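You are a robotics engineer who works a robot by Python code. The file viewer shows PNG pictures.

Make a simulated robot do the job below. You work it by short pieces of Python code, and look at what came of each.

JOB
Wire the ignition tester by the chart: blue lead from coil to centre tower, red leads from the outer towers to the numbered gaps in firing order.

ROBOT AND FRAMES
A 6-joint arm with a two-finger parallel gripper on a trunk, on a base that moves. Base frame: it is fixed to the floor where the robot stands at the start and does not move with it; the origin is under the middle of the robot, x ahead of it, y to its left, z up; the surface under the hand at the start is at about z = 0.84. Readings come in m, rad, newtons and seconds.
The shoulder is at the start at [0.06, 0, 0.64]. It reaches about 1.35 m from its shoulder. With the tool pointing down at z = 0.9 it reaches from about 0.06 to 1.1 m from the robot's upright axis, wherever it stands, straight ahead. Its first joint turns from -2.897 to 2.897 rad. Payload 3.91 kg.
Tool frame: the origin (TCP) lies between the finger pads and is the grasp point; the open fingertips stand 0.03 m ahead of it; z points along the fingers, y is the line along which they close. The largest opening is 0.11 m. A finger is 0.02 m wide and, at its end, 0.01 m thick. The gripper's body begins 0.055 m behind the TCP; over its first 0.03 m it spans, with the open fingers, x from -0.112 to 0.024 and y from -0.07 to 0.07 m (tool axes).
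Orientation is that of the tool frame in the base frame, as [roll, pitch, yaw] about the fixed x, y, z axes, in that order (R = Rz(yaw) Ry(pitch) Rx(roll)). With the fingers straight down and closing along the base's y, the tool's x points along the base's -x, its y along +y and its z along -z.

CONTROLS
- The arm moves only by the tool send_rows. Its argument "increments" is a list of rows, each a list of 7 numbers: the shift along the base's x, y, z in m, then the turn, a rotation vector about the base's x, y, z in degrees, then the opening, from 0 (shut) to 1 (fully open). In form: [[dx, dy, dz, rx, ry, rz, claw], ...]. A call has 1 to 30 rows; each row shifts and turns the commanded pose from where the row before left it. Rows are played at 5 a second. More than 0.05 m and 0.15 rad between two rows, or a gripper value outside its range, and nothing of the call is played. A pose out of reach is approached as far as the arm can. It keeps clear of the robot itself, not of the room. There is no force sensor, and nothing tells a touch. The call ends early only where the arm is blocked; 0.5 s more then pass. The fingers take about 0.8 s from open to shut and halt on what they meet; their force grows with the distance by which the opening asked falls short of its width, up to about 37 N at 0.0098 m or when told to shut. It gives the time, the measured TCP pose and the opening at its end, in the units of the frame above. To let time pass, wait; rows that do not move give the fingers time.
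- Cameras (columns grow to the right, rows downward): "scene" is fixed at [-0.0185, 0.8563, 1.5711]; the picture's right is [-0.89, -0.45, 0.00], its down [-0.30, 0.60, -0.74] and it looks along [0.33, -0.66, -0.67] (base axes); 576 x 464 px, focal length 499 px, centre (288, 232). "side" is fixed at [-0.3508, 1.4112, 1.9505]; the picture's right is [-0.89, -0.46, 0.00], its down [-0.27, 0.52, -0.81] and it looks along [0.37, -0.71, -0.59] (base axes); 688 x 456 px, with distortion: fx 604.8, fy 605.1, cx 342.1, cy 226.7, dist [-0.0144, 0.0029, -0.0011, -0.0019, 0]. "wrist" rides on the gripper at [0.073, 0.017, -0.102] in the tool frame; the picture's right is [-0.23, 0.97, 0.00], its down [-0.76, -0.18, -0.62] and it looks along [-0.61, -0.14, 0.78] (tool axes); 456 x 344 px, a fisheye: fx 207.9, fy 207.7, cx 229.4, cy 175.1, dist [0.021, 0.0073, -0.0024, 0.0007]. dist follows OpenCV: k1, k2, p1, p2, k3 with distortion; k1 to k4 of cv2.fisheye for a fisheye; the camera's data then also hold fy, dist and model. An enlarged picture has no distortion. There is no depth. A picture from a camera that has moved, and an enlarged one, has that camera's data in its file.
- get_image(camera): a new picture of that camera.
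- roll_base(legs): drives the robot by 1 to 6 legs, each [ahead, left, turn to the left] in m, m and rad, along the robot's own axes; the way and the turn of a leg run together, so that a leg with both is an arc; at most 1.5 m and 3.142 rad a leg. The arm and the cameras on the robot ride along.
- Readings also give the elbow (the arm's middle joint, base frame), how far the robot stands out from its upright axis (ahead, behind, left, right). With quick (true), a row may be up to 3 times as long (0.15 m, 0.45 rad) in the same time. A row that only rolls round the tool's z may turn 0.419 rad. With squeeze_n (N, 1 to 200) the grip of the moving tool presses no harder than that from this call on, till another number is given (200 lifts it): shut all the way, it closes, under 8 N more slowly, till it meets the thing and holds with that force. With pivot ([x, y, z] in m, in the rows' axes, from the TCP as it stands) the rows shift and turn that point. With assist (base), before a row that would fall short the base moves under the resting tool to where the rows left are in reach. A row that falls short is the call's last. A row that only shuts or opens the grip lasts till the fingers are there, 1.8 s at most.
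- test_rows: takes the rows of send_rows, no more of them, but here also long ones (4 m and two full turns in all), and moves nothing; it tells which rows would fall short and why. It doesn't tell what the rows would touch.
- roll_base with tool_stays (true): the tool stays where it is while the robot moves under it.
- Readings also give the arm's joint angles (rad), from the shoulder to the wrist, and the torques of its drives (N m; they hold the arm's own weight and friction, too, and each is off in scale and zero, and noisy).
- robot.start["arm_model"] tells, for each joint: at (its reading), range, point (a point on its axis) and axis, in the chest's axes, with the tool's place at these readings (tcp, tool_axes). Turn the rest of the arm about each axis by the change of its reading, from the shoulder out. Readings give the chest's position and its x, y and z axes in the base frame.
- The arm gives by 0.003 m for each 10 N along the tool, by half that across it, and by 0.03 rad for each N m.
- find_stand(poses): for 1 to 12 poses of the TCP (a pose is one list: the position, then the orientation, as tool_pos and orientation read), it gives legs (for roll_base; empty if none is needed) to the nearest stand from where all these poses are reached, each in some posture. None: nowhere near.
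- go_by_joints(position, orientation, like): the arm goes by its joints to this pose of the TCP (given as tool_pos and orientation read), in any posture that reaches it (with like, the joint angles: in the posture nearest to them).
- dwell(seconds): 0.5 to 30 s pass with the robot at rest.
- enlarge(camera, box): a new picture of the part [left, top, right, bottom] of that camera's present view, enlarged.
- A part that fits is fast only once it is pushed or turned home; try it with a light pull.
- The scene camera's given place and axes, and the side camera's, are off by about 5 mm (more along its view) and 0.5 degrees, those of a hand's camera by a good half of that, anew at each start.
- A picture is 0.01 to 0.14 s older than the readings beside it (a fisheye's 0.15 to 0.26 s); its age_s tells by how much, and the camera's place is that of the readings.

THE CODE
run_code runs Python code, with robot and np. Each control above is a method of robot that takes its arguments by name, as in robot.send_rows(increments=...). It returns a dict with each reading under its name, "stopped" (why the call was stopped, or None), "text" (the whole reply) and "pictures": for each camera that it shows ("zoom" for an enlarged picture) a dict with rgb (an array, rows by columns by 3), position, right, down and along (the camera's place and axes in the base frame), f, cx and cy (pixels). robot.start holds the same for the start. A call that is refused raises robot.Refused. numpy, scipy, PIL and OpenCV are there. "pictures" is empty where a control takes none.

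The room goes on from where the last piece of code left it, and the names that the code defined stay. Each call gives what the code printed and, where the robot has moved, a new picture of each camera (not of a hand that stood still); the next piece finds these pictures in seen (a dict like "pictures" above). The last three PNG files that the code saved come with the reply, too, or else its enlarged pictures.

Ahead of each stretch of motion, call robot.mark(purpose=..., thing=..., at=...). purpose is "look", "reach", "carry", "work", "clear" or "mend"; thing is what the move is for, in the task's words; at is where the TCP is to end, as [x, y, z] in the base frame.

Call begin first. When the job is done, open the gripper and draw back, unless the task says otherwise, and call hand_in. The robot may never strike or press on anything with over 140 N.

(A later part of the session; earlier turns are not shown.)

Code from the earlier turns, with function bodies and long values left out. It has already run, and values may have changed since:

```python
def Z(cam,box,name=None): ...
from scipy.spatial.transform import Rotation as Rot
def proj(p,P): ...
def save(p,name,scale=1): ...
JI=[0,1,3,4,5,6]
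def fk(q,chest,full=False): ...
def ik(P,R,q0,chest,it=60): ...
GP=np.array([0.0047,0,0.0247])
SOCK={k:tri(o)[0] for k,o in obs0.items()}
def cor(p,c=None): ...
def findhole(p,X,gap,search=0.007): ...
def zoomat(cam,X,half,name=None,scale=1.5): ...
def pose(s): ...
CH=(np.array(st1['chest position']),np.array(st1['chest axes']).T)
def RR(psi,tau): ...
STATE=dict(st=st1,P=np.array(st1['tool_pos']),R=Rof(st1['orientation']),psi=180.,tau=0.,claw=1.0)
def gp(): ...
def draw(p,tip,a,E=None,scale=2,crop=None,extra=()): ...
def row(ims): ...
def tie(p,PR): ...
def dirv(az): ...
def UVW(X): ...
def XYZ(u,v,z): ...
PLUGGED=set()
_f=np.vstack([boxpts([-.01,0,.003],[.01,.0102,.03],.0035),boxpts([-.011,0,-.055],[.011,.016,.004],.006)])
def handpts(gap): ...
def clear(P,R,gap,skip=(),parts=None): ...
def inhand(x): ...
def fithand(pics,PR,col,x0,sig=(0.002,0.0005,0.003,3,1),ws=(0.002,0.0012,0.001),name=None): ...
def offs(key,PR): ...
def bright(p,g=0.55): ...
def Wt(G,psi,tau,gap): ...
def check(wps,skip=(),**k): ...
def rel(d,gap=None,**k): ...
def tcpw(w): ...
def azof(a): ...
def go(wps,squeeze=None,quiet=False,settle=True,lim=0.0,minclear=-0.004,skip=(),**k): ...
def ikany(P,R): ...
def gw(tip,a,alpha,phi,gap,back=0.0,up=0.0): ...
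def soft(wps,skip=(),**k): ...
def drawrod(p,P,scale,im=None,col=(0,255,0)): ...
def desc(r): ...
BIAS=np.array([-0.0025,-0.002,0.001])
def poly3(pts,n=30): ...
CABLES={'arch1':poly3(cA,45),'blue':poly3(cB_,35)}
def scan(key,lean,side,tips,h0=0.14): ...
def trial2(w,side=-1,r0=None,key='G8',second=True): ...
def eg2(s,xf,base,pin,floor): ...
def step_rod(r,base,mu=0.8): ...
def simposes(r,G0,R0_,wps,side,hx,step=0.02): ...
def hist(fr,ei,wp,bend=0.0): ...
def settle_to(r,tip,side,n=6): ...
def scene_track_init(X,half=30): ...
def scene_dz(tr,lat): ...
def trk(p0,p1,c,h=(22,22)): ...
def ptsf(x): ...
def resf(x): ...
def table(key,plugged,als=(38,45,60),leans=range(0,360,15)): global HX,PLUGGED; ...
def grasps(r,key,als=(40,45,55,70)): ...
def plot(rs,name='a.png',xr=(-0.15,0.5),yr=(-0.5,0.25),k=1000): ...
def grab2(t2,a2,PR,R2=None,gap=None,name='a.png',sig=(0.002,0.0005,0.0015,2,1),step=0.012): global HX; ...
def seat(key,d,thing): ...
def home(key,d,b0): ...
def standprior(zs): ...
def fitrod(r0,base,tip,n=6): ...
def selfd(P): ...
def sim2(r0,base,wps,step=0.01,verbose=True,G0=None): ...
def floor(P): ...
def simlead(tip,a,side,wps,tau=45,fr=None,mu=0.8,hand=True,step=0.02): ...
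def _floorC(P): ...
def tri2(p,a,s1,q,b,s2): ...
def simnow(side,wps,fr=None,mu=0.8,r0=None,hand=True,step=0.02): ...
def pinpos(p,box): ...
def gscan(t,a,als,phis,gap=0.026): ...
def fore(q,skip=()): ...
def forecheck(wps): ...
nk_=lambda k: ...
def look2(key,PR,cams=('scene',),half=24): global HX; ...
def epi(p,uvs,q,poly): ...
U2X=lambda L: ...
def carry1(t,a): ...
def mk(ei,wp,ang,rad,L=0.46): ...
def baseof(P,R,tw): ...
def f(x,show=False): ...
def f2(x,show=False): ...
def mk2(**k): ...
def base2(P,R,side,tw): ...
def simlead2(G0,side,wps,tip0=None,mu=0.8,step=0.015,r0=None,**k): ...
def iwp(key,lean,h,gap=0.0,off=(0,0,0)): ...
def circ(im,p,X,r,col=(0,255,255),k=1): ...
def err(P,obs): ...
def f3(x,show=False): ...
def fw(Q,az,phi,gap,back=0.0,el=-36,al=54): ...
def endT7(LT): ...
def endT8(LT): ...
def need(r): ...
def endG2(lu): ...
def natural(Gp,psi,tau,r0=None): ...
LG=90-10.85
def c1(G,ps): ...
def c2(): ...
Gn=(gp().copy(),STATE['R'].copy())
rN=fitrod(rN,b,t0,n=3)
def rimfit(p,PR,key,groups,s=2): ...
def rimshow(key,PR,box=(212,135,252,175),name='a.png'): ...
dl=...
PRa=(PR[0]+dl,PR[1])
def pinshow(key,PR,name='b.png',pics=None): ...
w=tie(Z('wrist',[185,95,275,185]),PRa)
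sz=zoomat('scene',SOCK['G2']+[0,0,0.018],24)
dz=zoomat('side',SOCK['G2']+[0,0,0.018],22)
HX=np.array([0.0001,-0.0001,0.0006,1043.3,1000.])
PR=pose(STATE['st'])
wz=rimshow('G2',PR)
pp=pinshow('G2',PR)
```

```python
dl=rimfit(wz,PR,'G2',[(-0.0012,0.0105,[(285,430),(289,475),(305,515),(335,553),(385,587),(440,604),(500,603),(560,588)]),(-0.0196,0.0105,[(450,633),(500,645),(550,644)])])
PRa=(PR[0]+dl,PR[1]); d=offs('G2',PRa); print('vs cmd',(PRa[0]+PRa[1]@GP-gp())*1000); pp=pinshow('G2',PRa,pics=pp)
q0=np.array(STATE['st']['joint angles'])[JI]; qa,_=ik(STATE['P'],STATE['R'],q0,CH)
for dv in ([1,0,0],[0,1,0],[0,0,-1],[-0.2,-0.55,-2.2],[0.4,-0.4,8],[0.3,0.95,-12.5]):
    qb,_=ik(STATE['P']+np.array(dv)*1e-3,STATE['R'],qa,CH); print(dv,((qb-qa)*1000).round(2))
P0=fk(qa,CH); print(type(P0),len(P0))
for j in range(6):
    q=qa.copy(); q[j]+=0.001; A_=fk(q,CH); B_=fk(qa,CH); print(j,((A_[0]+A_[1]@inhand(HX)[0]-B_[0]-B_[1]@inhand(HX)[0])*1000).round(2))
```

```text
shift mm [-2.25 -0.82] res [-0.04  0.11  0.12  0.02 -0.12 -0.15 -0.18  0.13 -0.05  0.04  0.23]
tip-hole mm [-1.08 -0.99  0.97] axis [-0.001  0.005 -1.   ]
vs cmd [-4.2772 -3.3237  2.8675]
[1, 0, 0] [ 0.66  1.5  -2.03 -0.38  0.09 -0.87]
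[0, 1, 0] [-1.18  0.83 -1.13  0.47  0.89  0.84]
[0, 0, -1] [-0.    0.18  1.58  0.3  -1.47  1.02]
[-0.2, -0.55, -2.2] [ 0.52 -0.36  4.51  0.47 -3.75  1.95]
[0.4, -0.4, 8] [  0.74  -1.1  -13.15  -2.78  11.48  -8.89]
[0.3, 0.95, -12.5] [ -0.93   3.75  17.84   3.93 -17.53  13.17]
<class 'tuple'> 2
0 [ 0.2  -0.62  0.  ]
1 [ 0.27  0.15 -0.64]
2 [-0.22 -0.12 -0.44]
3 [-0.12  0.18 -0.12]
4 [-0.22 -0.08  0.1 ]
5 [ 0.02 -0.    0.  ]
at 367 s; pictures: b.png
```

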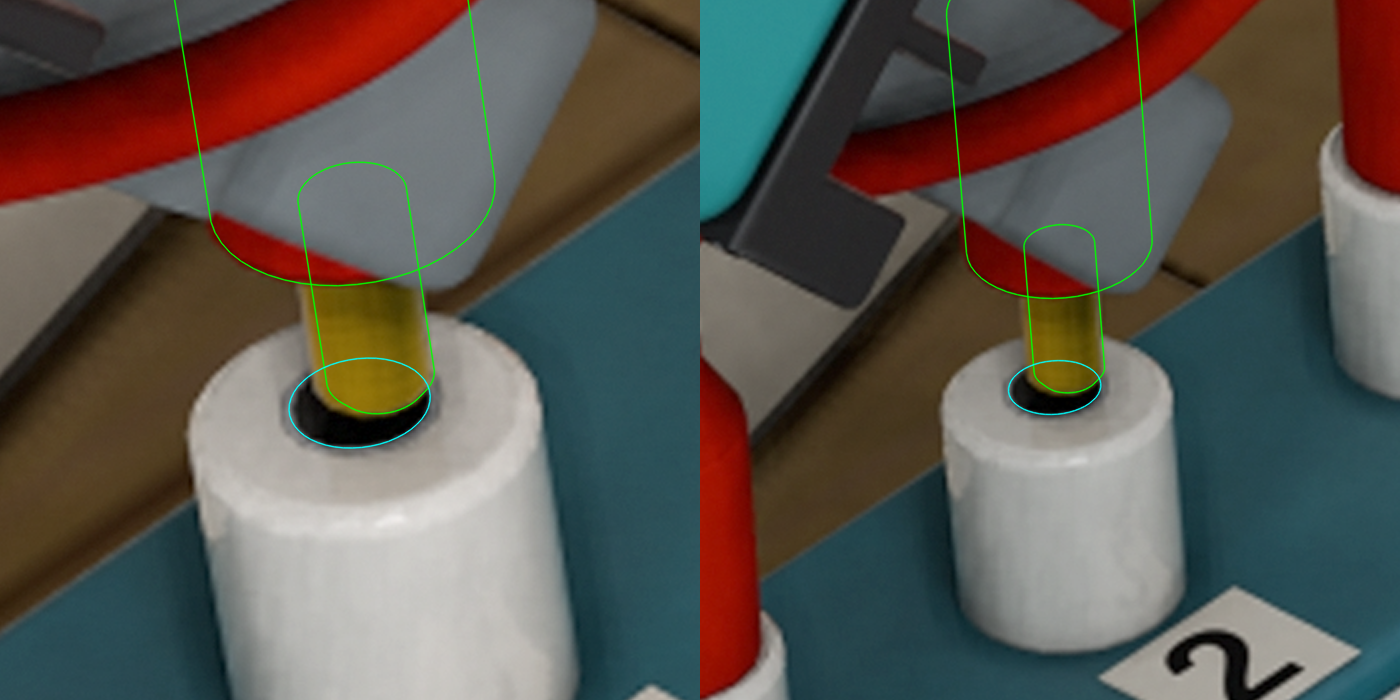

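```python
c=gp()+[0.001,0.00105,0]
go([(c+[0,0,-0.0004],STATE['R'],0),(c+[0,0,-0.0025],STATE['R'],0),(c+[0,0,-0.006],STATE['R'],0)],step=0.002,minclear=None)
PR=pose(STATE['st']); d=offs('G2',PR); pp=pinshow('G2',PR)
```

```text
t 368.6 gp [0.4735 0.2791 0.9791] err mm [-3.5 -1.9  5.3] rot [-0.01  0.32 -0.21] gap 0.0157 tq [-2.35, -21.63, 1.8, -18.95, 0.79, -0.81, 0.09]
tip-hole mm [ 0.7   1.24 -2.61] axis [-0.002 -0.001 -1.   ]
at 369 s; pictures: scene, wrist, side, b.png
```

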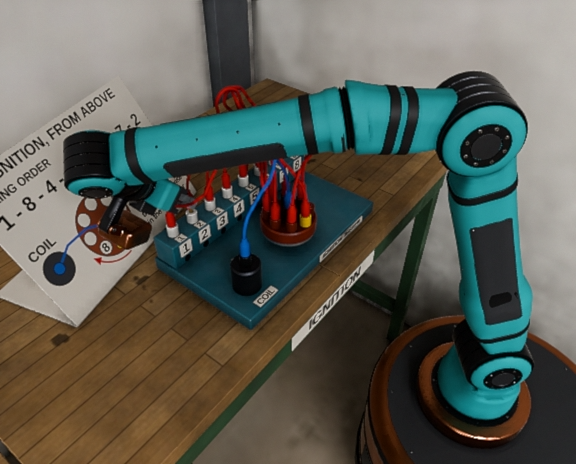

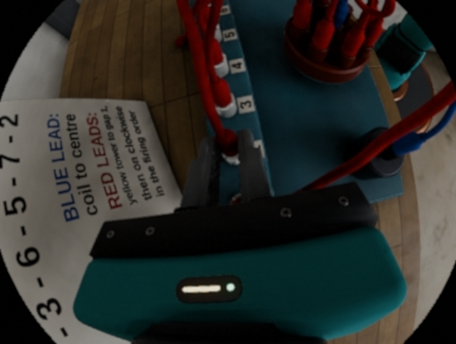

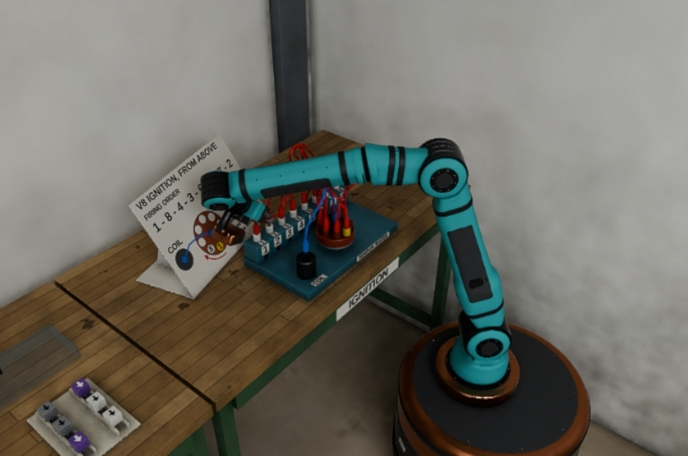

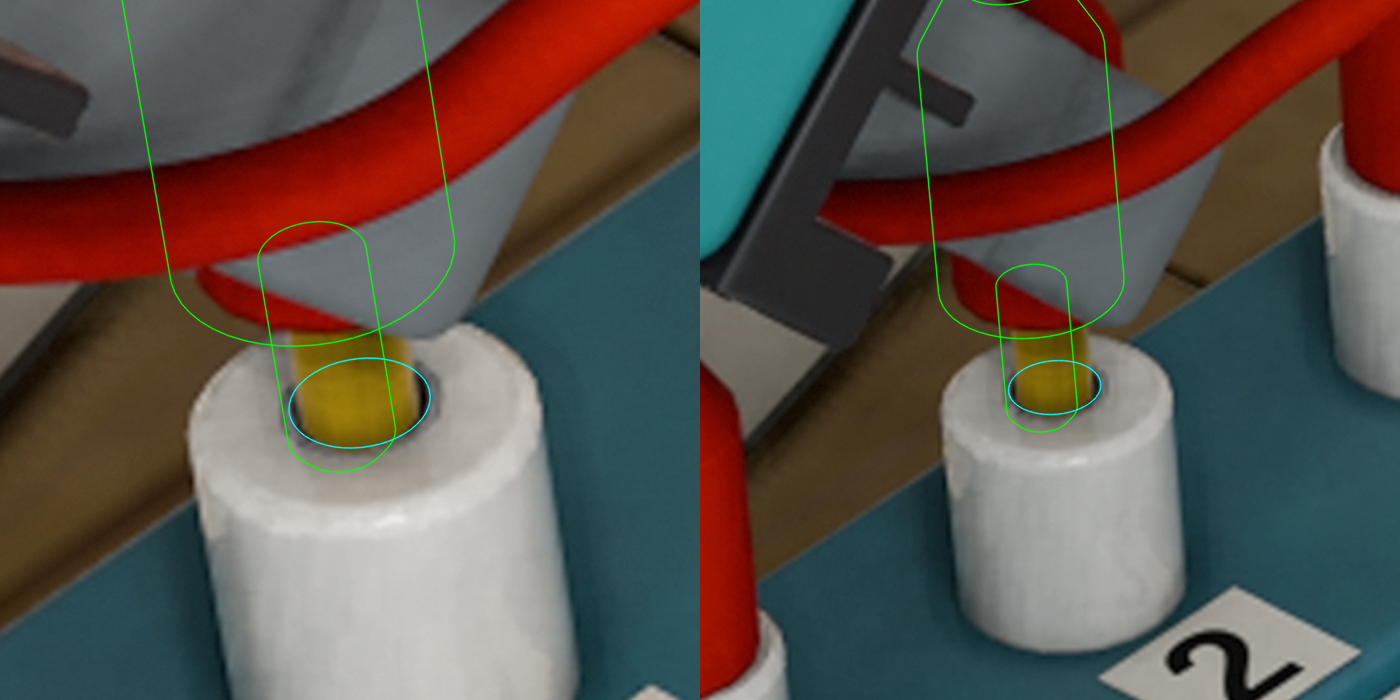

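```python
sz=zoomat('scene',SOCK['G1']+[0,0,0.04],30); dz=zoomat('side',SOCK['G1']+[0,0,0.04],27)
save(bright(sz,.7),'a.png'); save(bright(dz,.7),'b.png'); save(bright(tie(Z('wrist',[200,160,330,225]),PR)),'c.png')
print(clear(PR[0],PR[1],0.0172,skip=('G2',)))
for dz_ in (0,-0.013): print(clear(PR[0]+[0,0,dz_],PR[1],0.0172,skip=('G2',)))
```

```text
[(0.012, 'finger', 'pG1'), (0.0359, 'copper', 'pG1'), (0.0372, 'rail', 'pG1'), (0.0618, 'body', 'pG1'), (0.1207, 'cam', 'pG1'), (0.1216, 'wrist', 'chart')]
[(0.012, 'finger', 'pG1'), (0.0359, 'copper', 'pG1'), (0.0372, 'rail', 'pG1'), (0.0618, 'body', 'pG1'), (0.1207, 'cam', 'pG1'), (0.1216, 'wrist', 'chart')]
[(0.0054, 'finger', 'pG1'), (0.0279, 'rail', 'pG1'), (0.032, 'copper', 'pG1'), (0.0523, 'body', 'pG1'), (0.1077, 'cam', 'pG1'), (0.1151, 'wrist', 'chart')]
at 369 s; pictures: a.png, b.png, c.png
```

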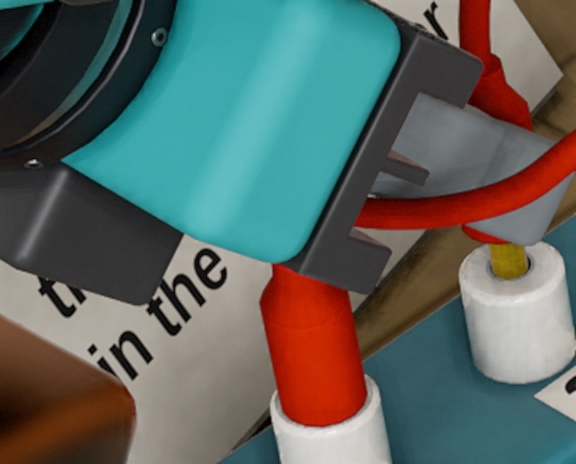

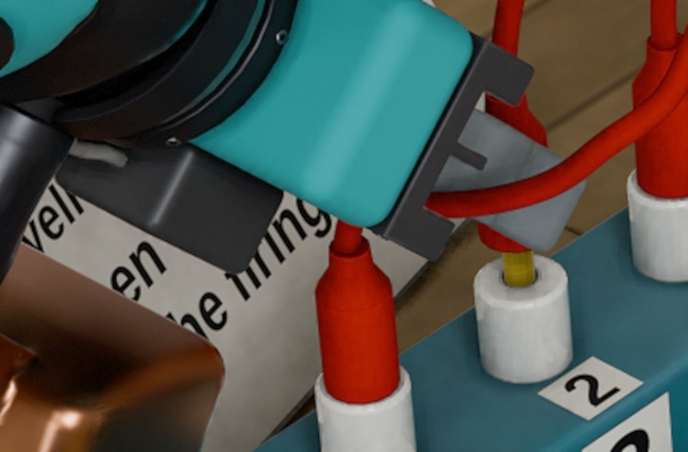

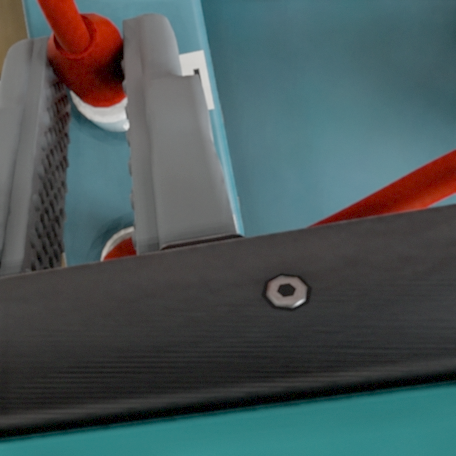

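```python
N1=SOCK['G1']+[0,0,0.0385]
for lu in (66,72,78,84,90,94,98,102):
    o=[]
    for h in (-0.002,-0.0145):
        w_=iwp('G2',lu-10.85,h); R=w_[1]; P=w_[0]+BIAS-R@GP; F_=handpts(0.0172)['finger']@R.T+P; U=UVW(F_)-UVW(N1)
        m=np.abs(U[:,1])<0.004; fr_=m&((F_-P)@R[:,1]>0); bk=m&~fr_
        o.append('front u %.0f..%.0f z %.0f | back u %.0f..%.0f z %.0f | clr %.1f'%(U[fr_,0].min()*1e3,U[fr_,0].max()*1e3,U[fr_,2].min()*1e3,U[bk,0].min()*1e3,U[bk,0].max()*1e3,U[bk,2].min()*1e3,clear(P,R,0.0172,skip=('G2',))[0][0]*1e3))
    print(lu,o,'j5 %.2f'%ikany(P,R)[4])
print(_f.min(0),_f.max(0))
```

```text
66 ['front u -6..14 z 15 | back u 30..49 z 32 | clr 8.5', 'front u -6..14 z 3 | back u 30..49 z 20 | clr 1.1'] j5 2.04
72 ['front u -11..7 z 15 | back u 25..43 z 28 | clr 10.1', 'front u -11..7 z 3 | back u 25..43 z 15 | clr 1.4'] j5 2.00
78 ['front u -15..2 z 15 | back u 19..36 z 24 | clr 11.1', 'front u -15..2 z 3 | back u 19..36 z 11 | clr 2.5'] j5 1.95
84 ['front u -20..-3 z 19 | back u 14..30 z 24 | clr 11.8', 'front u -20..-3 z 7 | back u 14..30 z 11 | clr 3.7'] j5 1.90
90 ['front u -25..-9 z 24 | back u 8..24 z 24 | clr 13.5', 'front u -25..-9 z 11 | back u 8..24 z 11 | clr 6.8'] j5 1.85
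94 ['front u -28..-12 z 24 | back u 5..21 z 19 | clr 12.3', 'front u -28..-12 z 11 | back u 5..21 z 7 | clr 4.5'] j5 1.81
98 ['front u -32..-16 z 24 | back u 1..18 z 19 | clr 11.5', 'front u -32..-16 z 11 | back u 1..18 z 7 | clr 3.0'] j5 1.77
102 ['front u -36..-19 z 24 | back u -2..15 z 15 | clr 11.2', 'front u -36..-19 z 11 | back u -2..15 z 3 | clr 2.5'] j5 1.73
[-0.011  0.    -0.055] [0.011 0.016 0.03 ]
at 369 s; pictures: none, as the robot has not moved
```

```python
R0=STATE['R'].copy(); g0=gp().copy(); rz=lambda a:Rot.from_euler('z',a,degrees=True).as_matrix()
robot.mark(purpose='work',thing='red lead',at=tcpw((g0-[0,0,0.014],STATE['R'],0)))
go([(g0,rz(4)@R0,0),(g0-[0,0,0.001],rz(8)@R0,0),(g0-[0,0,0.004],rz(9)@R0,0)],step=0.002,rstep=2,minclear=None)
PR=pose(STATE['st']); d=offs('G2',PR); pp=pinshow('G2',PR)
dz=zoomat('side',SOCK['G1']+[0,0,0.04],27); save(bright(dz,.7),'a.png')
```

```text
t 370.3 gp [0.474  0.2777 0.9743] err mm [-2.9 -3.3  4.5] rot [-0.05  0.56 -0.33] gap 0.0156 tq [-2.17, -24.27, 2.48, -22.08, -0.01, -0.02, 0.19]
tip-hole mm [ 1.14 -0.12 -7.41] axis [-0.006 -0.001 -1.   ]
at 370 s; pictures: scene, wrist, side, b.png, a.png
```

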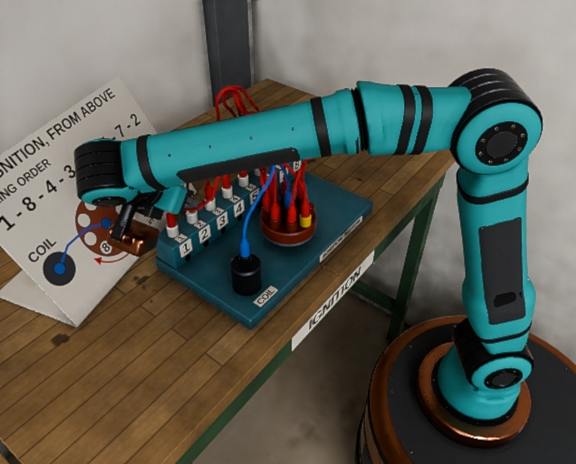

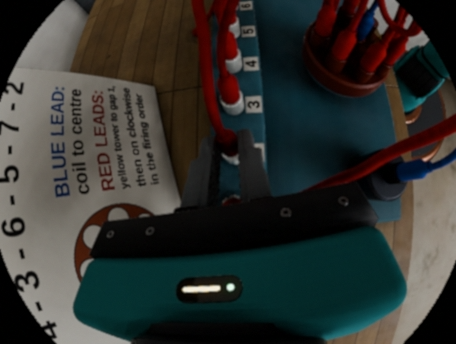

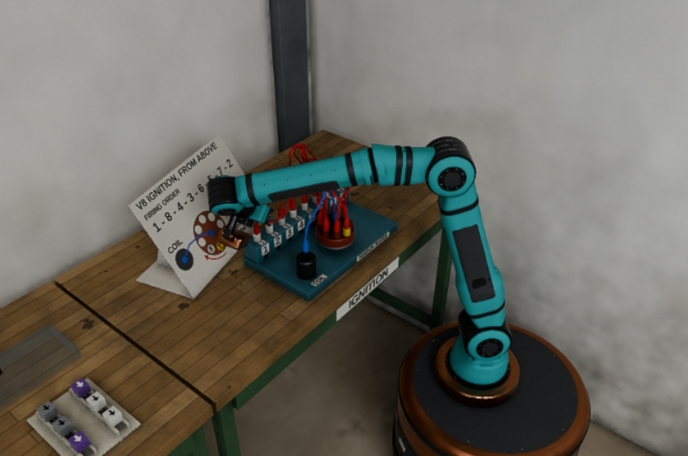

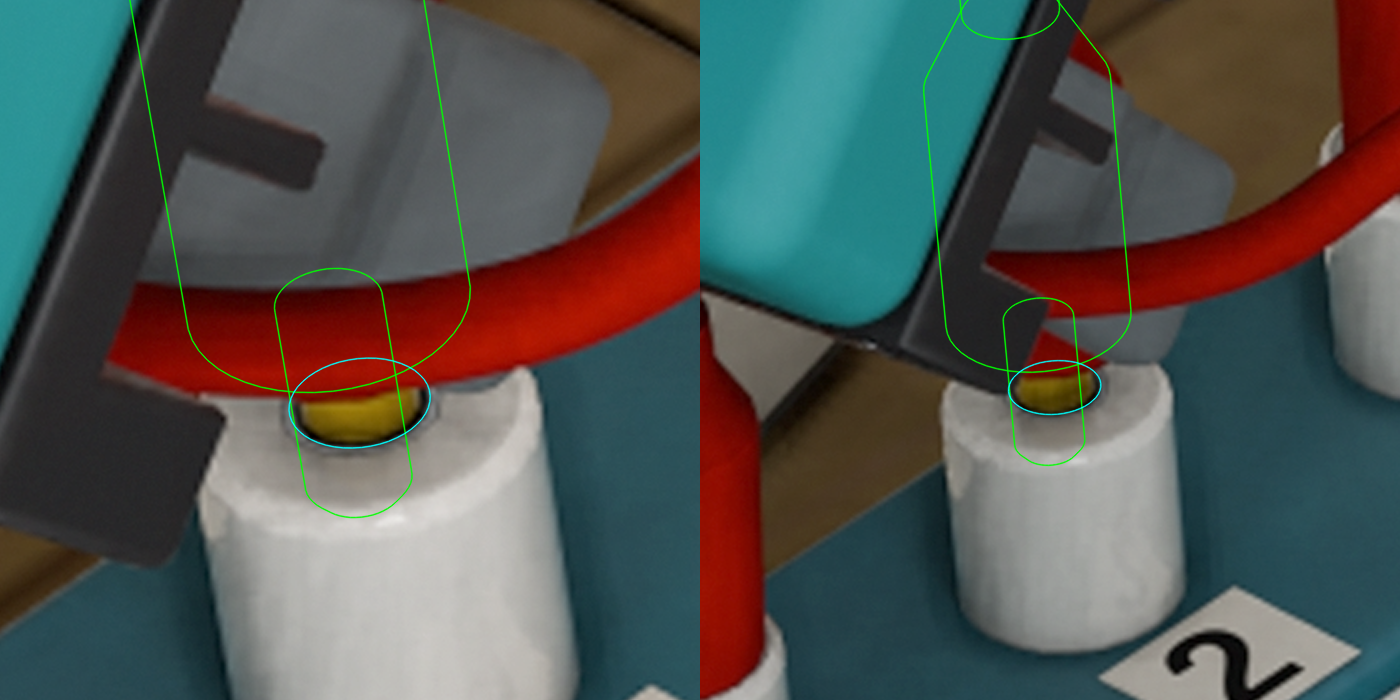

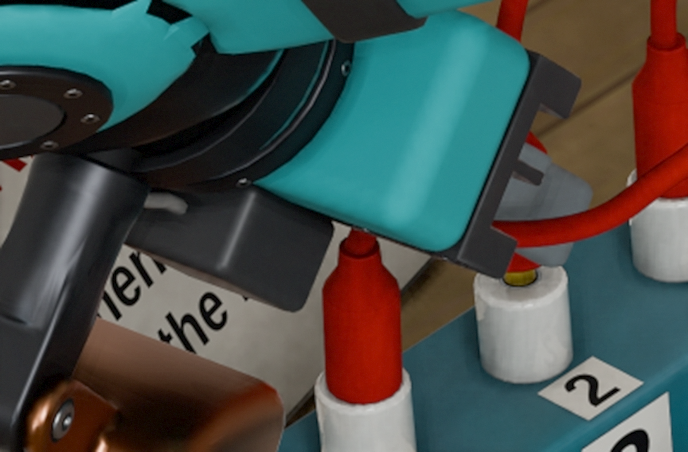

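```python
g1=gp().copy()
go([(g1-[0,0,0.003],rz(8)@R0,0),(g1-[0,0,0.0065],rz(5)@R0,0)],step=0.002,rstep=1.5,minclear=None)
PR=pose(STATE['st']); d=offs('G2',PR); wz=rimshow('G2',PR,name='b.png')
dz=zoomat('side',SOCK['G1']+[0,0,0.04],27); save(bright(dz,.7),'a.png')
```

```text
t 372.0 gp [0.4736 0.2796 0.9713] err mm [-3.4 -1.5  8. ] rot [-0.56  0.28  0.2 ] gap 0.0157 tq [-3.72, -17.95, 2.92, -17.34, 1.73, -1.83, 0.11]
tip-hole mm [  0.84   1.42 -10.42] axis [-0.001 -0.01  -1.   ]
at 372 s; pictures: scene, wrist, side, b.png, a.png
```

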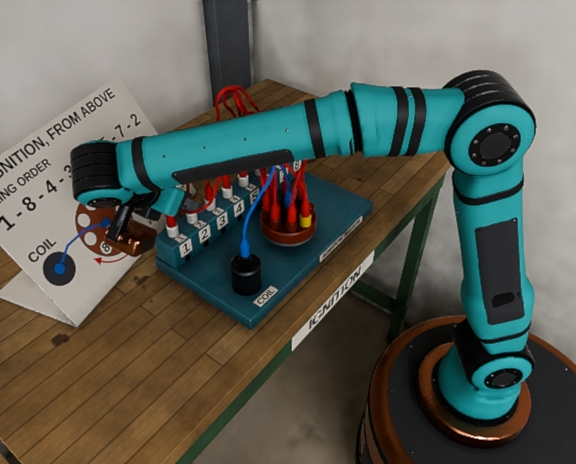

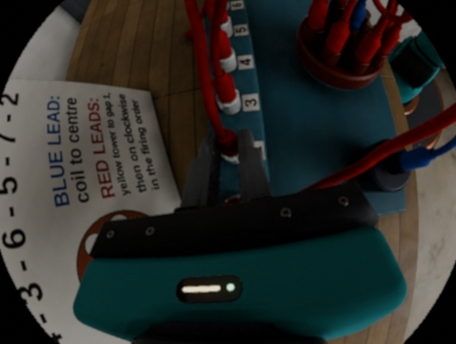

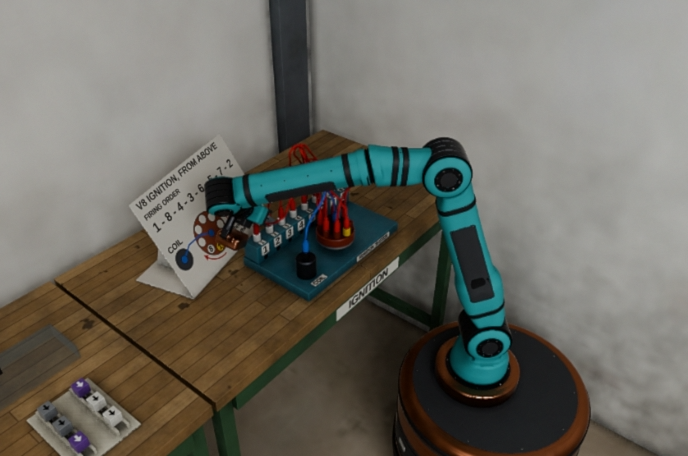

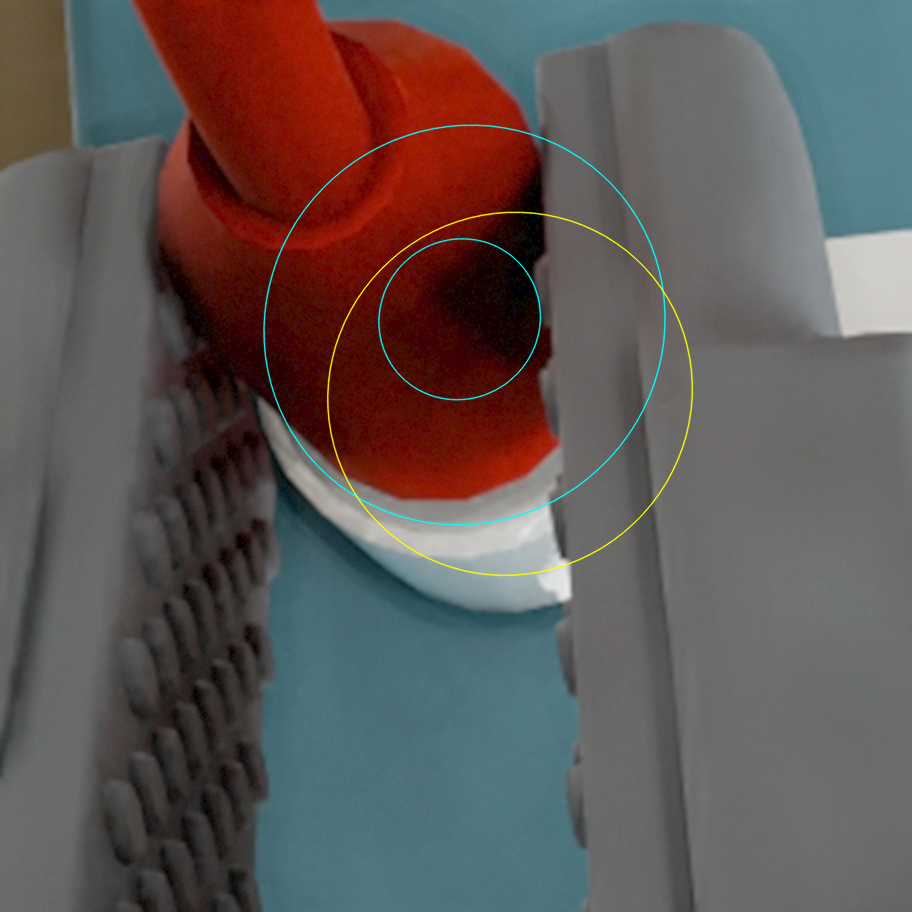

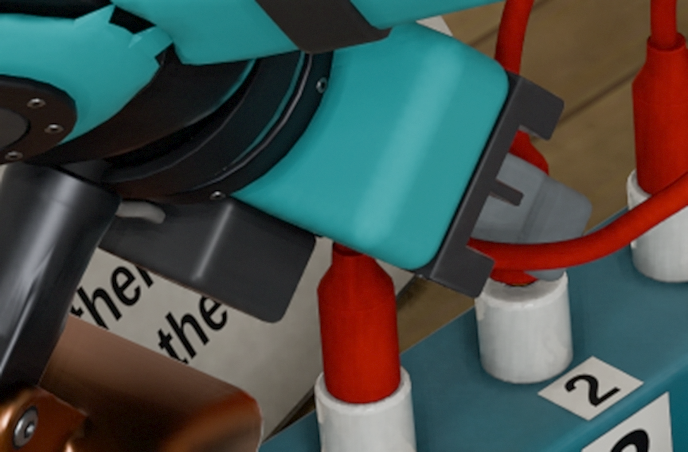

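```python
dl=rimfit(wz,PR,'G2',[(-0.0012,0.0105,[(258,405),(280,463),(320,510),(370,543),(430,557),(490,553),(548,532)]),(-0.0196,0.0105,[(420,587),(470,607),(520,611),(565,604)])])
PRa=(PR[0]+dl,PR[1]); d=offs('G2',PRa); t,a=inhand(HX); T,A=PRa[0]+PRa[1]@t,PRa[1]@a
sz=zoomat('scene',SOCK['G2']+[0,0,0.016],22); dz=zoomat('side',SOCK['G2']+[0,0,0.016],20)
save(row([draw(bright(p,.7),T,A,extra=[(SOCK['G2'],0.0042)],crop=380) for p in (sz,dz)]),'b.png')
```

```text
shift mm [-0.83 -1.77] res [ 0.11  0.07 -0.05 -0.04 -0.16 -0.22 -0.21 -0.17  0.06  0.24  0.45]
tip-hole mm [  0.01  -0.36 -10.42] axis [-0.001 -0.01  -1.   ]
at 372 s; pictures: b.png
```

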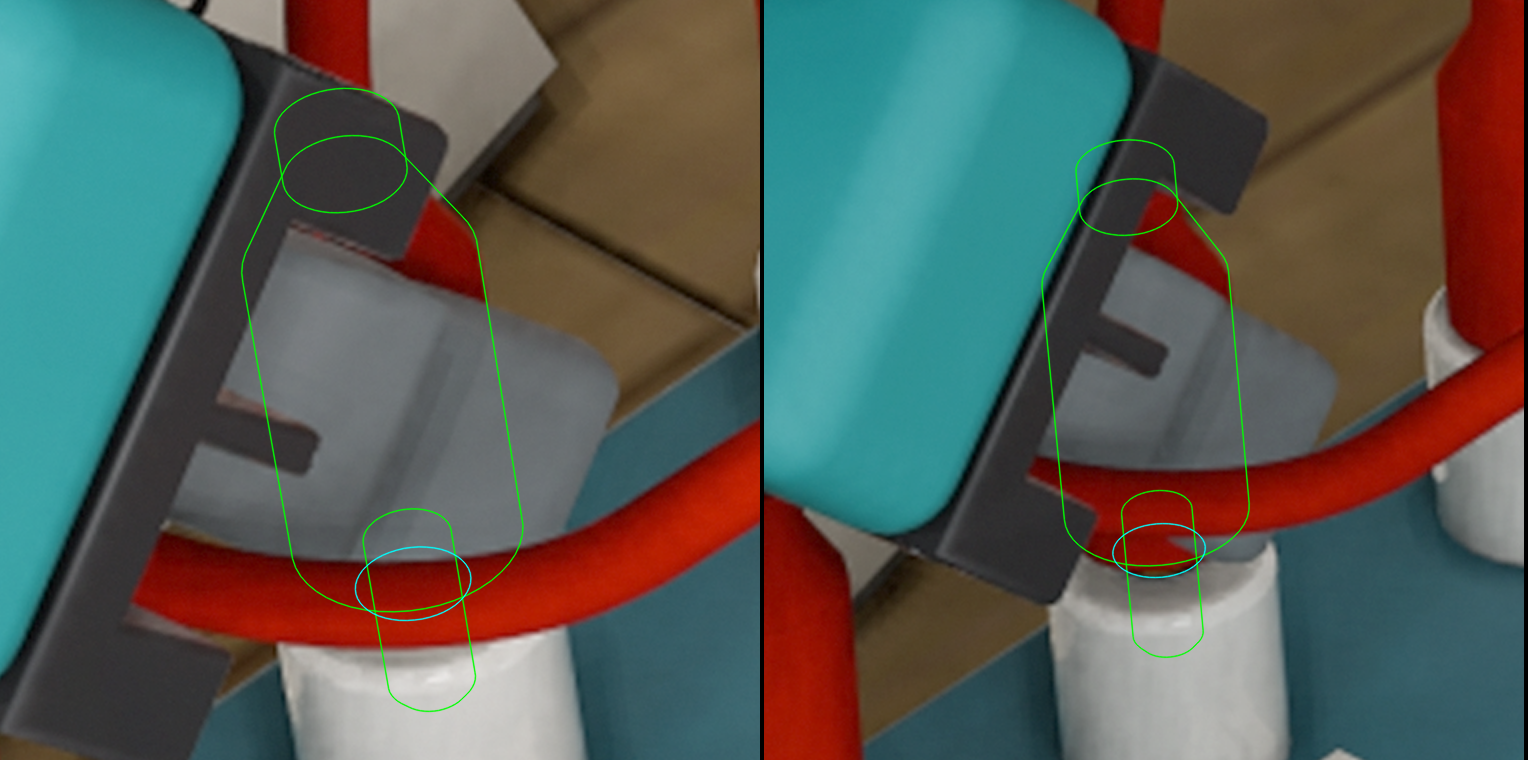

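```python
robot.mark(purpose='mend',thing='red lead',at=tcpw((gp()+[0,0,0.0046],STATE['R'],0)))
g2=gp()+[0,0,0.0046]; R5=STATE['R'].copy()
Rn=RR(LG+180+2,-30)
check([(g2,R5,0),(g2,Rn,0.0166),(g2-[0,0,0.008],Rn,0)],skip=('G2',)); soft([(g2,Rn,0.0166)],skip=('G2',)); forecheck([(g2,Rn,0.0166)])
go([(g2,R5,0)],minclear=None,settle=False,quiet=True)
rel([0,0,0],gap=0.0166,minclear=None,settle=False)
go([(g2,Rn,0.0166)],rstep=3,minclear=None)
PR=pose(STATE['st']); HXp=HX.copy()
w=tie(Z('wrist',[185,95,275,185]),PR); sz=zoomat('scene',SOCK['G2']+[0,0,0.018],24); dz=zoomat('side',SOCK['G2']+[0,0,0.018],22)
x,e=fithand([w],PR,'red',[0,0,0.0005,1030,1000],sig=(0.002,0.0005,0.002,4,1),name=None); print((x[:3]*1000).round(2),(x[3:]-1000).round(1),e)
t,a=inhand(x); T,A=PR[0]+PR[1]@t,PR[1]@a; print((T-SOCK['G2'])*1000,A)
save(row([draw(bright(p,.7),T,A,extra=[(SOCK['G2'],0.0042)],crop=300) for p in (w,sz,dz)]),'b.png')
```

```text
rows 3 qmin [-0.5   0.2   1.54 -0.55  1.7  -0.95] qmax [-0.47  0.23  1.55 -0.42  1.77 -0.94] dq 0.07 ok edge 0.176 maxrow 0.007
   {'finger': (0.0077, 'pG1', 0), 'rail': (0.0304, 'pG1', 2), 'copper': (0.03, 'pG1', 2)}
   cables near: {'G1': (0.003, 'body', 0), 'arch1': (0.007, 'finger', 0)}
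   forearm 0 (0.132, 'pG1', {})
t 373.2 gp [0.4738 0.28   0.9714] err mm [-3.1 -1.   3.5] rot [-0.03  0.44  0.18] gap 0.0165 tq [-1.11, -26.3, 2.75, -24.17, -0.59, 0.42, 0.08]
t 375.1 gp [0.475  0.2788 0.9716] err mm [-1.9 -2.3  3.7] rot [-0.11  0.2  -0.26] gap 0.0165 tq [-1.8, -25.0, 2.82, -25.97, -0.51, 0.52, -0.04]
[ 1.73 -0.17  1.01] [31.5  0.1] 0.045155875812330826
[  2.1415   0.1236 -10.5275] [-0.0005  0.024  -0.9997]
at 375 s; pictures: scene, wrist, side, b.png
```

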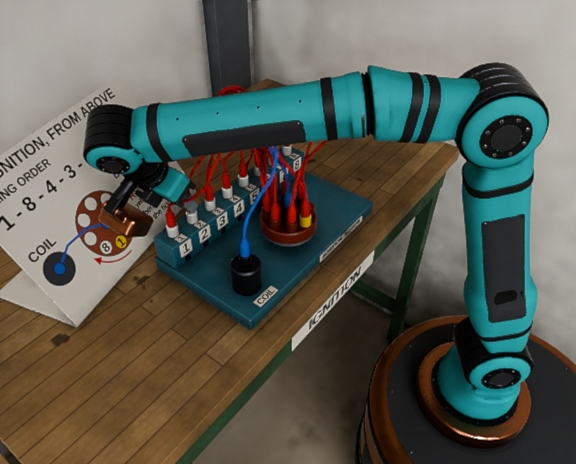

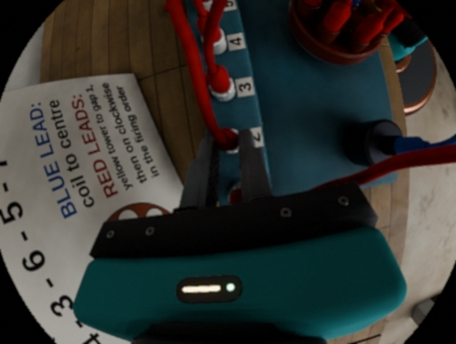

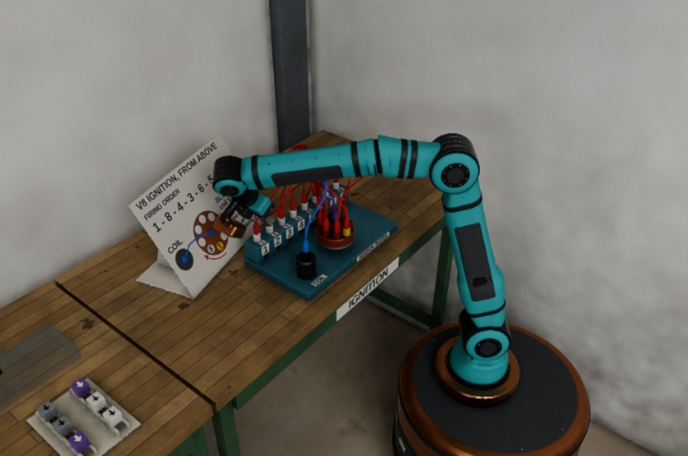

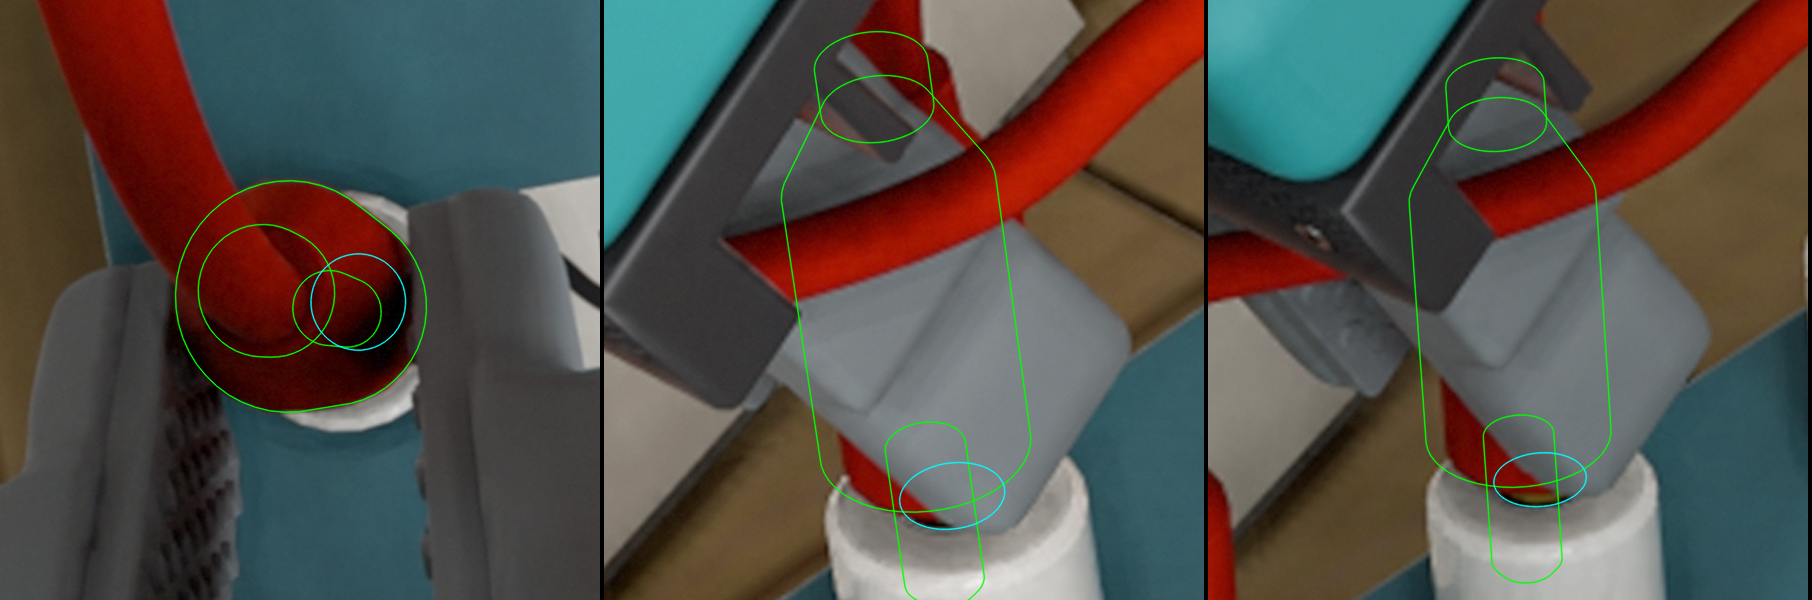

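```python
HX=x.copy()
robot.mark(purpose='work',thing='red lead',at=tcpw((gp()-[0,0,0.004],STATE['R'],0)))
rel([0,0,0],gap=0.0,minclear=None,settle=False,quiet=True)
go([(gp()+[0,0.0004,-0.0082],RR(LG+182,-31.2),0)],step=0.003,minclear=None)
def depth(key,name='b.png',cams=('scene','side')):
    global HX
    PR=pose(STATE['st']); w=tie(Z('wrist',[185,95,275,185]),PR)
    x,e=fithand([w],PR,'red',HX,sig=(0.002,0.0005,0.001,2,1),name=None); print((x[:3]*1000).round(2),(x[3:]-1000).round(1),round(e,2)); HX=x
    t,a=inhand(x); T,A=PR[0]+PR[1]@t,PR[1]@a; print('tip',((T-SOCK[key])*1000).round(1),A.round(3))
    T=np.r_[SOCK[key][:2],T[2]]
    save(row([draw(bright(w,.7),PR[0]+PR[1]@t,A,crop=300)]+[draw(bright(zoomat(c,SOCK[key]+[0,0,0.016],23),.7),T,A,extra=[(SOCK[key],0.0042)],crop=300) for c in cams]),name); return PR
PR=depth('G2')
```

```text
t 376.8 gp [0.4737 0.2789 0.9657] err mm [-3.2 -2.6  6. ] rot [-0.05 -0.17 -0.22] gap 0.0154 tq [-1.98, -21.19, 2.82, -17.95, 0.93, 0.85, -0.07]
[ 1.72 -0.2   1.03] [31.7  0.1] 0.06
tip [  1.   -0.3 -16.4] [ 0.003  0.008 -1.   ]
at 377 s; pictures: scene, wrist, side, b.png
```

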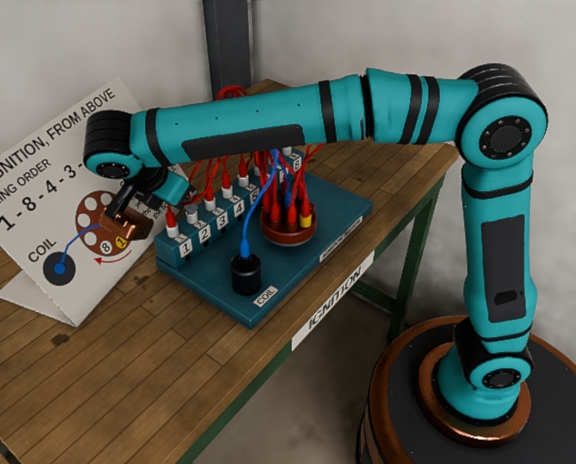

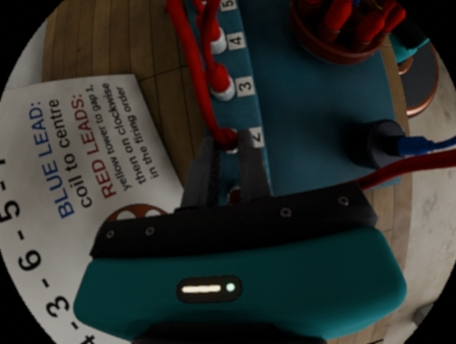

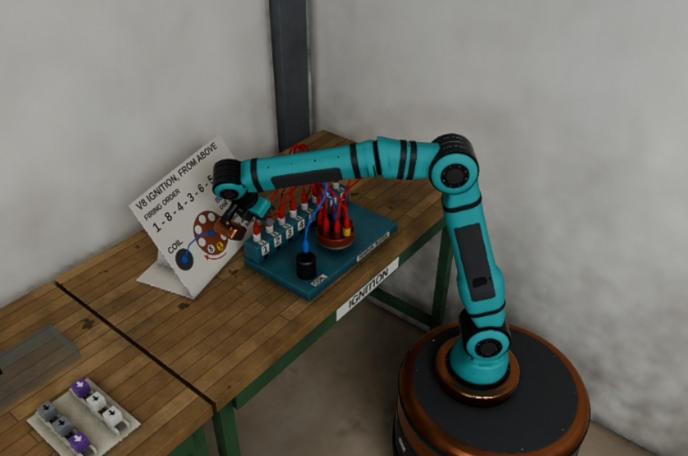

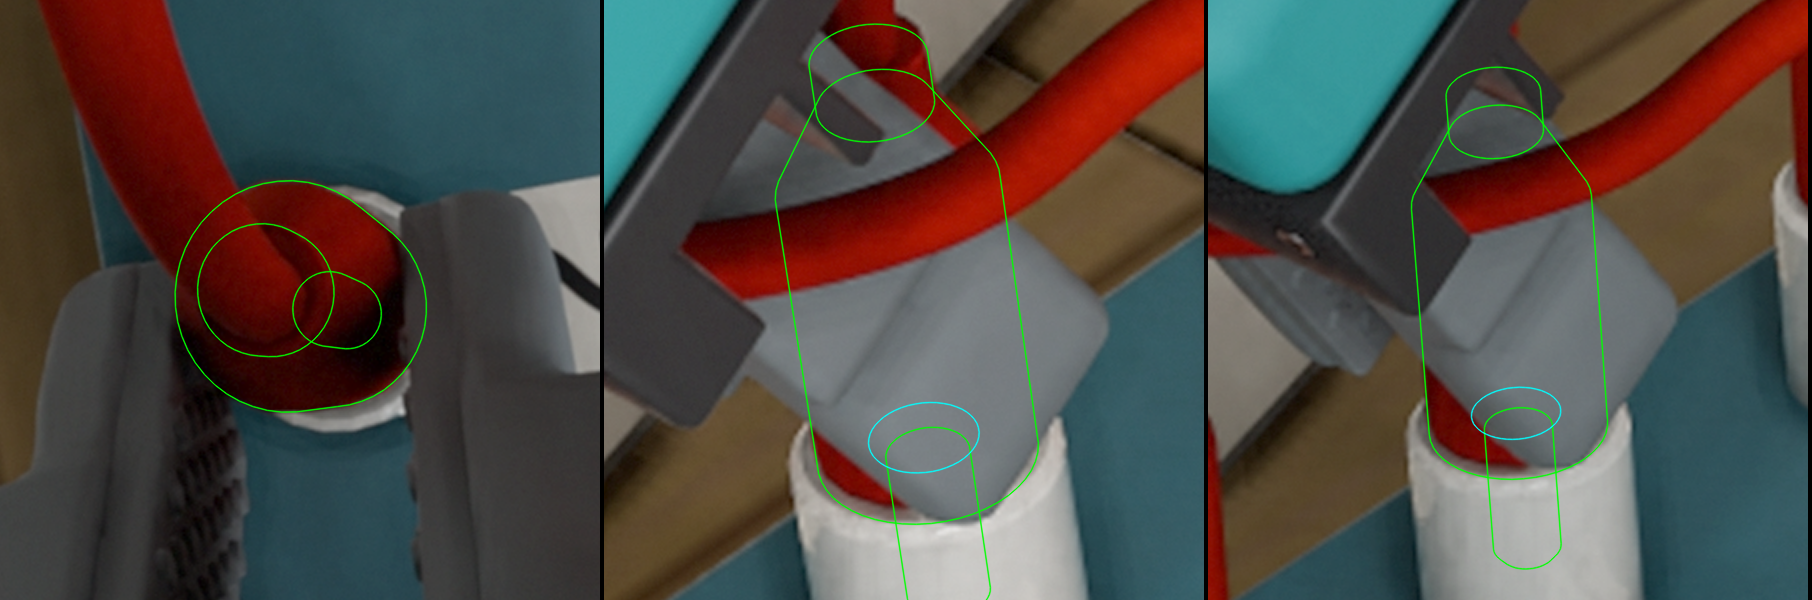

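```python
rel([0,0,0.0075],step=0.006,minclear=None)
PR=depth('G2')
```

```text
t 377.7 gp [0.4746 0.2791 0.9673] err mm [-2.4 -2.3  0.1] rot [ 0.79  0.06 -0.09] gap 0.0154 tq [0.15, -30.14, 2.09, -29.52, -1.65, 2.28, 0.09]
[ 1.73 -0.2   1.12] [31.7  0.1] 0.05
tip [  1.7   0.5 -15. ] [-0.002  0.023 -1.   ]
at 378 s; pictures: scene, wrist, side, b.png
```

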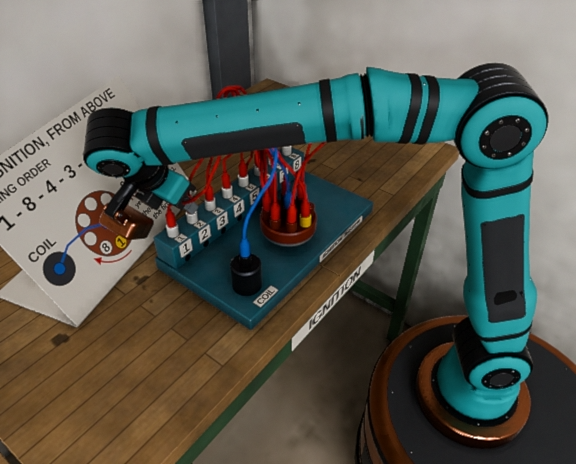

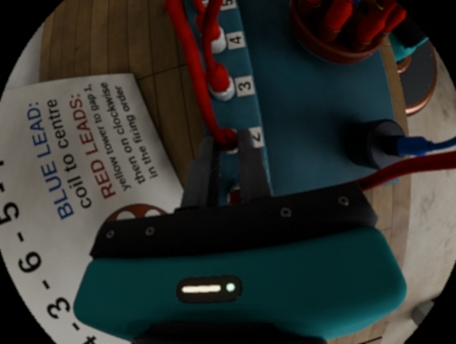

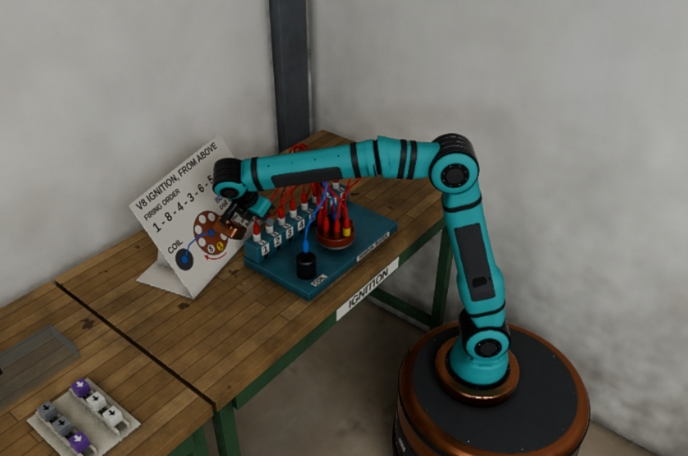

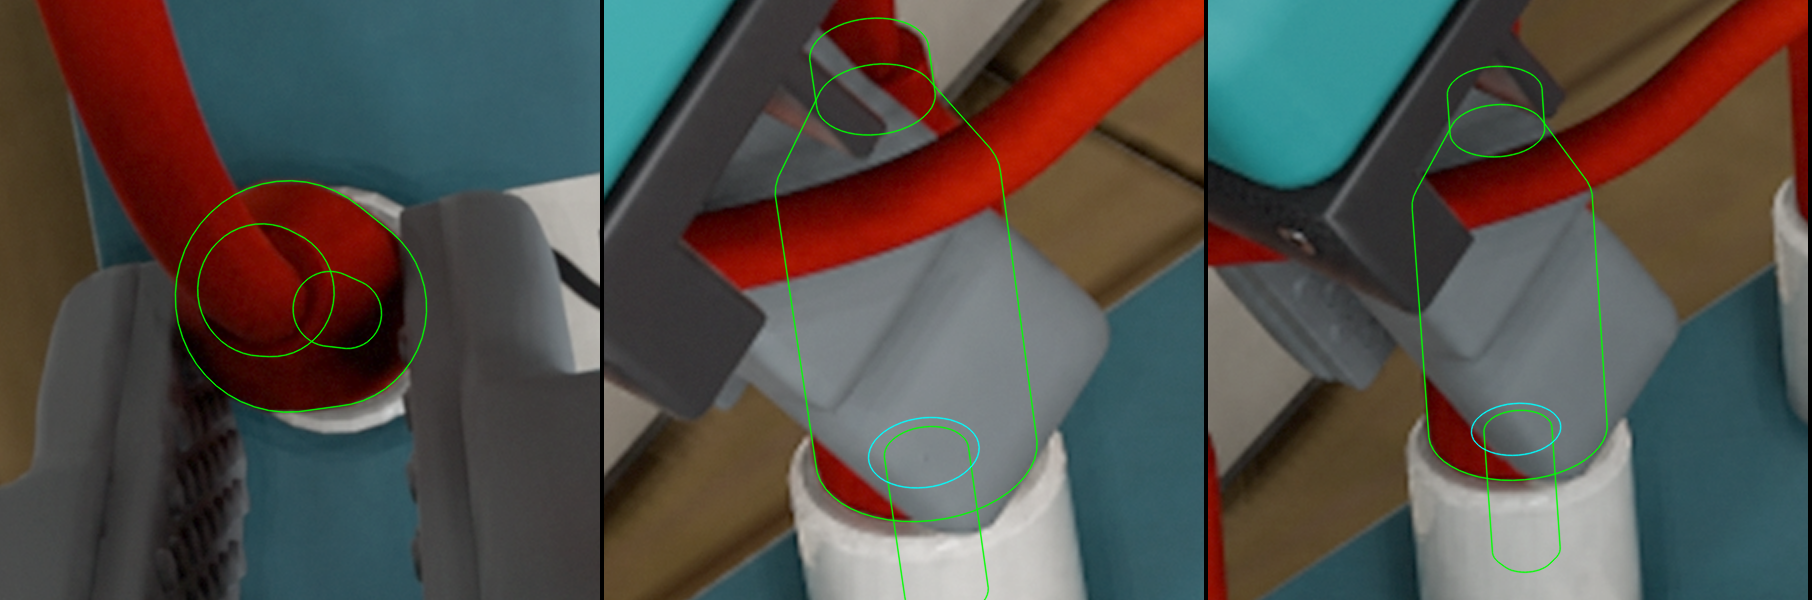

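```python
PLUGGED.add('G2'); HXG2=np.array([0,0,0,1043.,1000.])
HXs=HX.copy(); HX=HXG2; w_=iwp('G2',LG+2,-0.0145); bF=base2(w_[0]+BIAS-w_[1]@GP,w_[1],1,0)
rF=simlead2(Gn,1,c2(),r0=rN,mu=0.9,step=0.012); rF=fitrod(rF,bF,XYZ(0.227,-0.13,0.8435),n=2); rF.base=bF; print(desc(rF)); print(UVW(rF.P).round(3).tolist()); HX=HXs
CABLES['F']=poly3(rF.P[:-1],50)
tp,ap=rF.P[-1].copy(),rF.a.copy()
gscan(tp,ap,(50,58),(-20,0,20))
wh=gw(tp,ap,58,0,0.028,back=0.05); print(UVW(wh[0]),azof(wh[1][:,0]))
g0=gp().copy(); R0=STATE['R']
w=[(g0+dirv(LG+2)*0.02+[0,0,0.024],R0,0.022),Wt(XYZ(0.215,0.13,1.045),252,-22,0.026),Wt(XYZ(0.27,0.02,1.08),215,-8,0.028),Wt(XYZ(0.28,-0.115,1.04),155,-8,0.028),(wh[0]+XYZ(0.02,-0.012,0.04)-XYZ(0,0,0),wh[1],0.028),wh]
check(w,skip=('G2',)); soft(w,skip=('G2',)); forecheck(w)
sz=zoomat('scene',XYZ(0.2,-0.11,0.92),45); save(drawrod(sz,rF.P,1),'a.png')
```

```text
tip uvz [ 0.227 -0.13   0.843] az -63 el -44 apex uvz [ 0.162 -0.056  1.085] 
[[0.14, 0.125, 0.986], [0.141, 0.121, 1.009], [0.143, 0.109, 1.028], [0.146, 0.092, 1.043], [0.15, 0.072, 1.054], [0.154, 0.051, 1.062], [0.159, 0.029, 1.068], [0.163, 0.007, 1.073], [0.167, -0.015, 1.08], [0.17, -0.035, 1.09], [0.162, -0.056, 1.085], [0.154, -0.064, 1.065], [0.154, -0.056, 1.043], [0.155, -0.052, 1.021], [0.158, -0.051, 0.998], [0.163, -0.054, 0.976], [0.169, -0.059, 0.954], [0.176, -0.066, 0.934], [0.184, -0.076, 0.914], [0.194, -0.087, 0.897], [0.203, -0.1, 0.88], [0.227, -0.13, 0.843]]
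50 -20: rail-G8 -9 body-pG7 -8 | 0: body-pG7 6 rail-G7 10 | 20: finger-table 14 body-pG7 29
58 -20: rail-row -9 body-pG8 -4 | 0: rail-G8 16 body-pG8 18 | 20: finger-table 12 rail-pG7 40
[[ 0.2356 -0.1358  0.9014]] 117.15191311833301
rows 26 qmin [-0.49  0.18  1.14 -0.44  1.45 -0.96] qmax [0.19 0.31 1.64 0.17 1.84 0.89] dq 0.1 ok edge 0.141 maxrow 0.035
   {'finger': (0.0121, 'pG1', 0), 'rail': (0.0299, 'pG8', 25), 'body': (0.0386, 'pG8', 25)}
   cables near: {'G1': (0.002, 'finger', 1), 'arch1': (0.002, 'finger', 1), 'F': (0.018, 'finger', 1)}
   forearm 25 (0.114, 'pG8', {})
at 378 s; pictures: a.png
```

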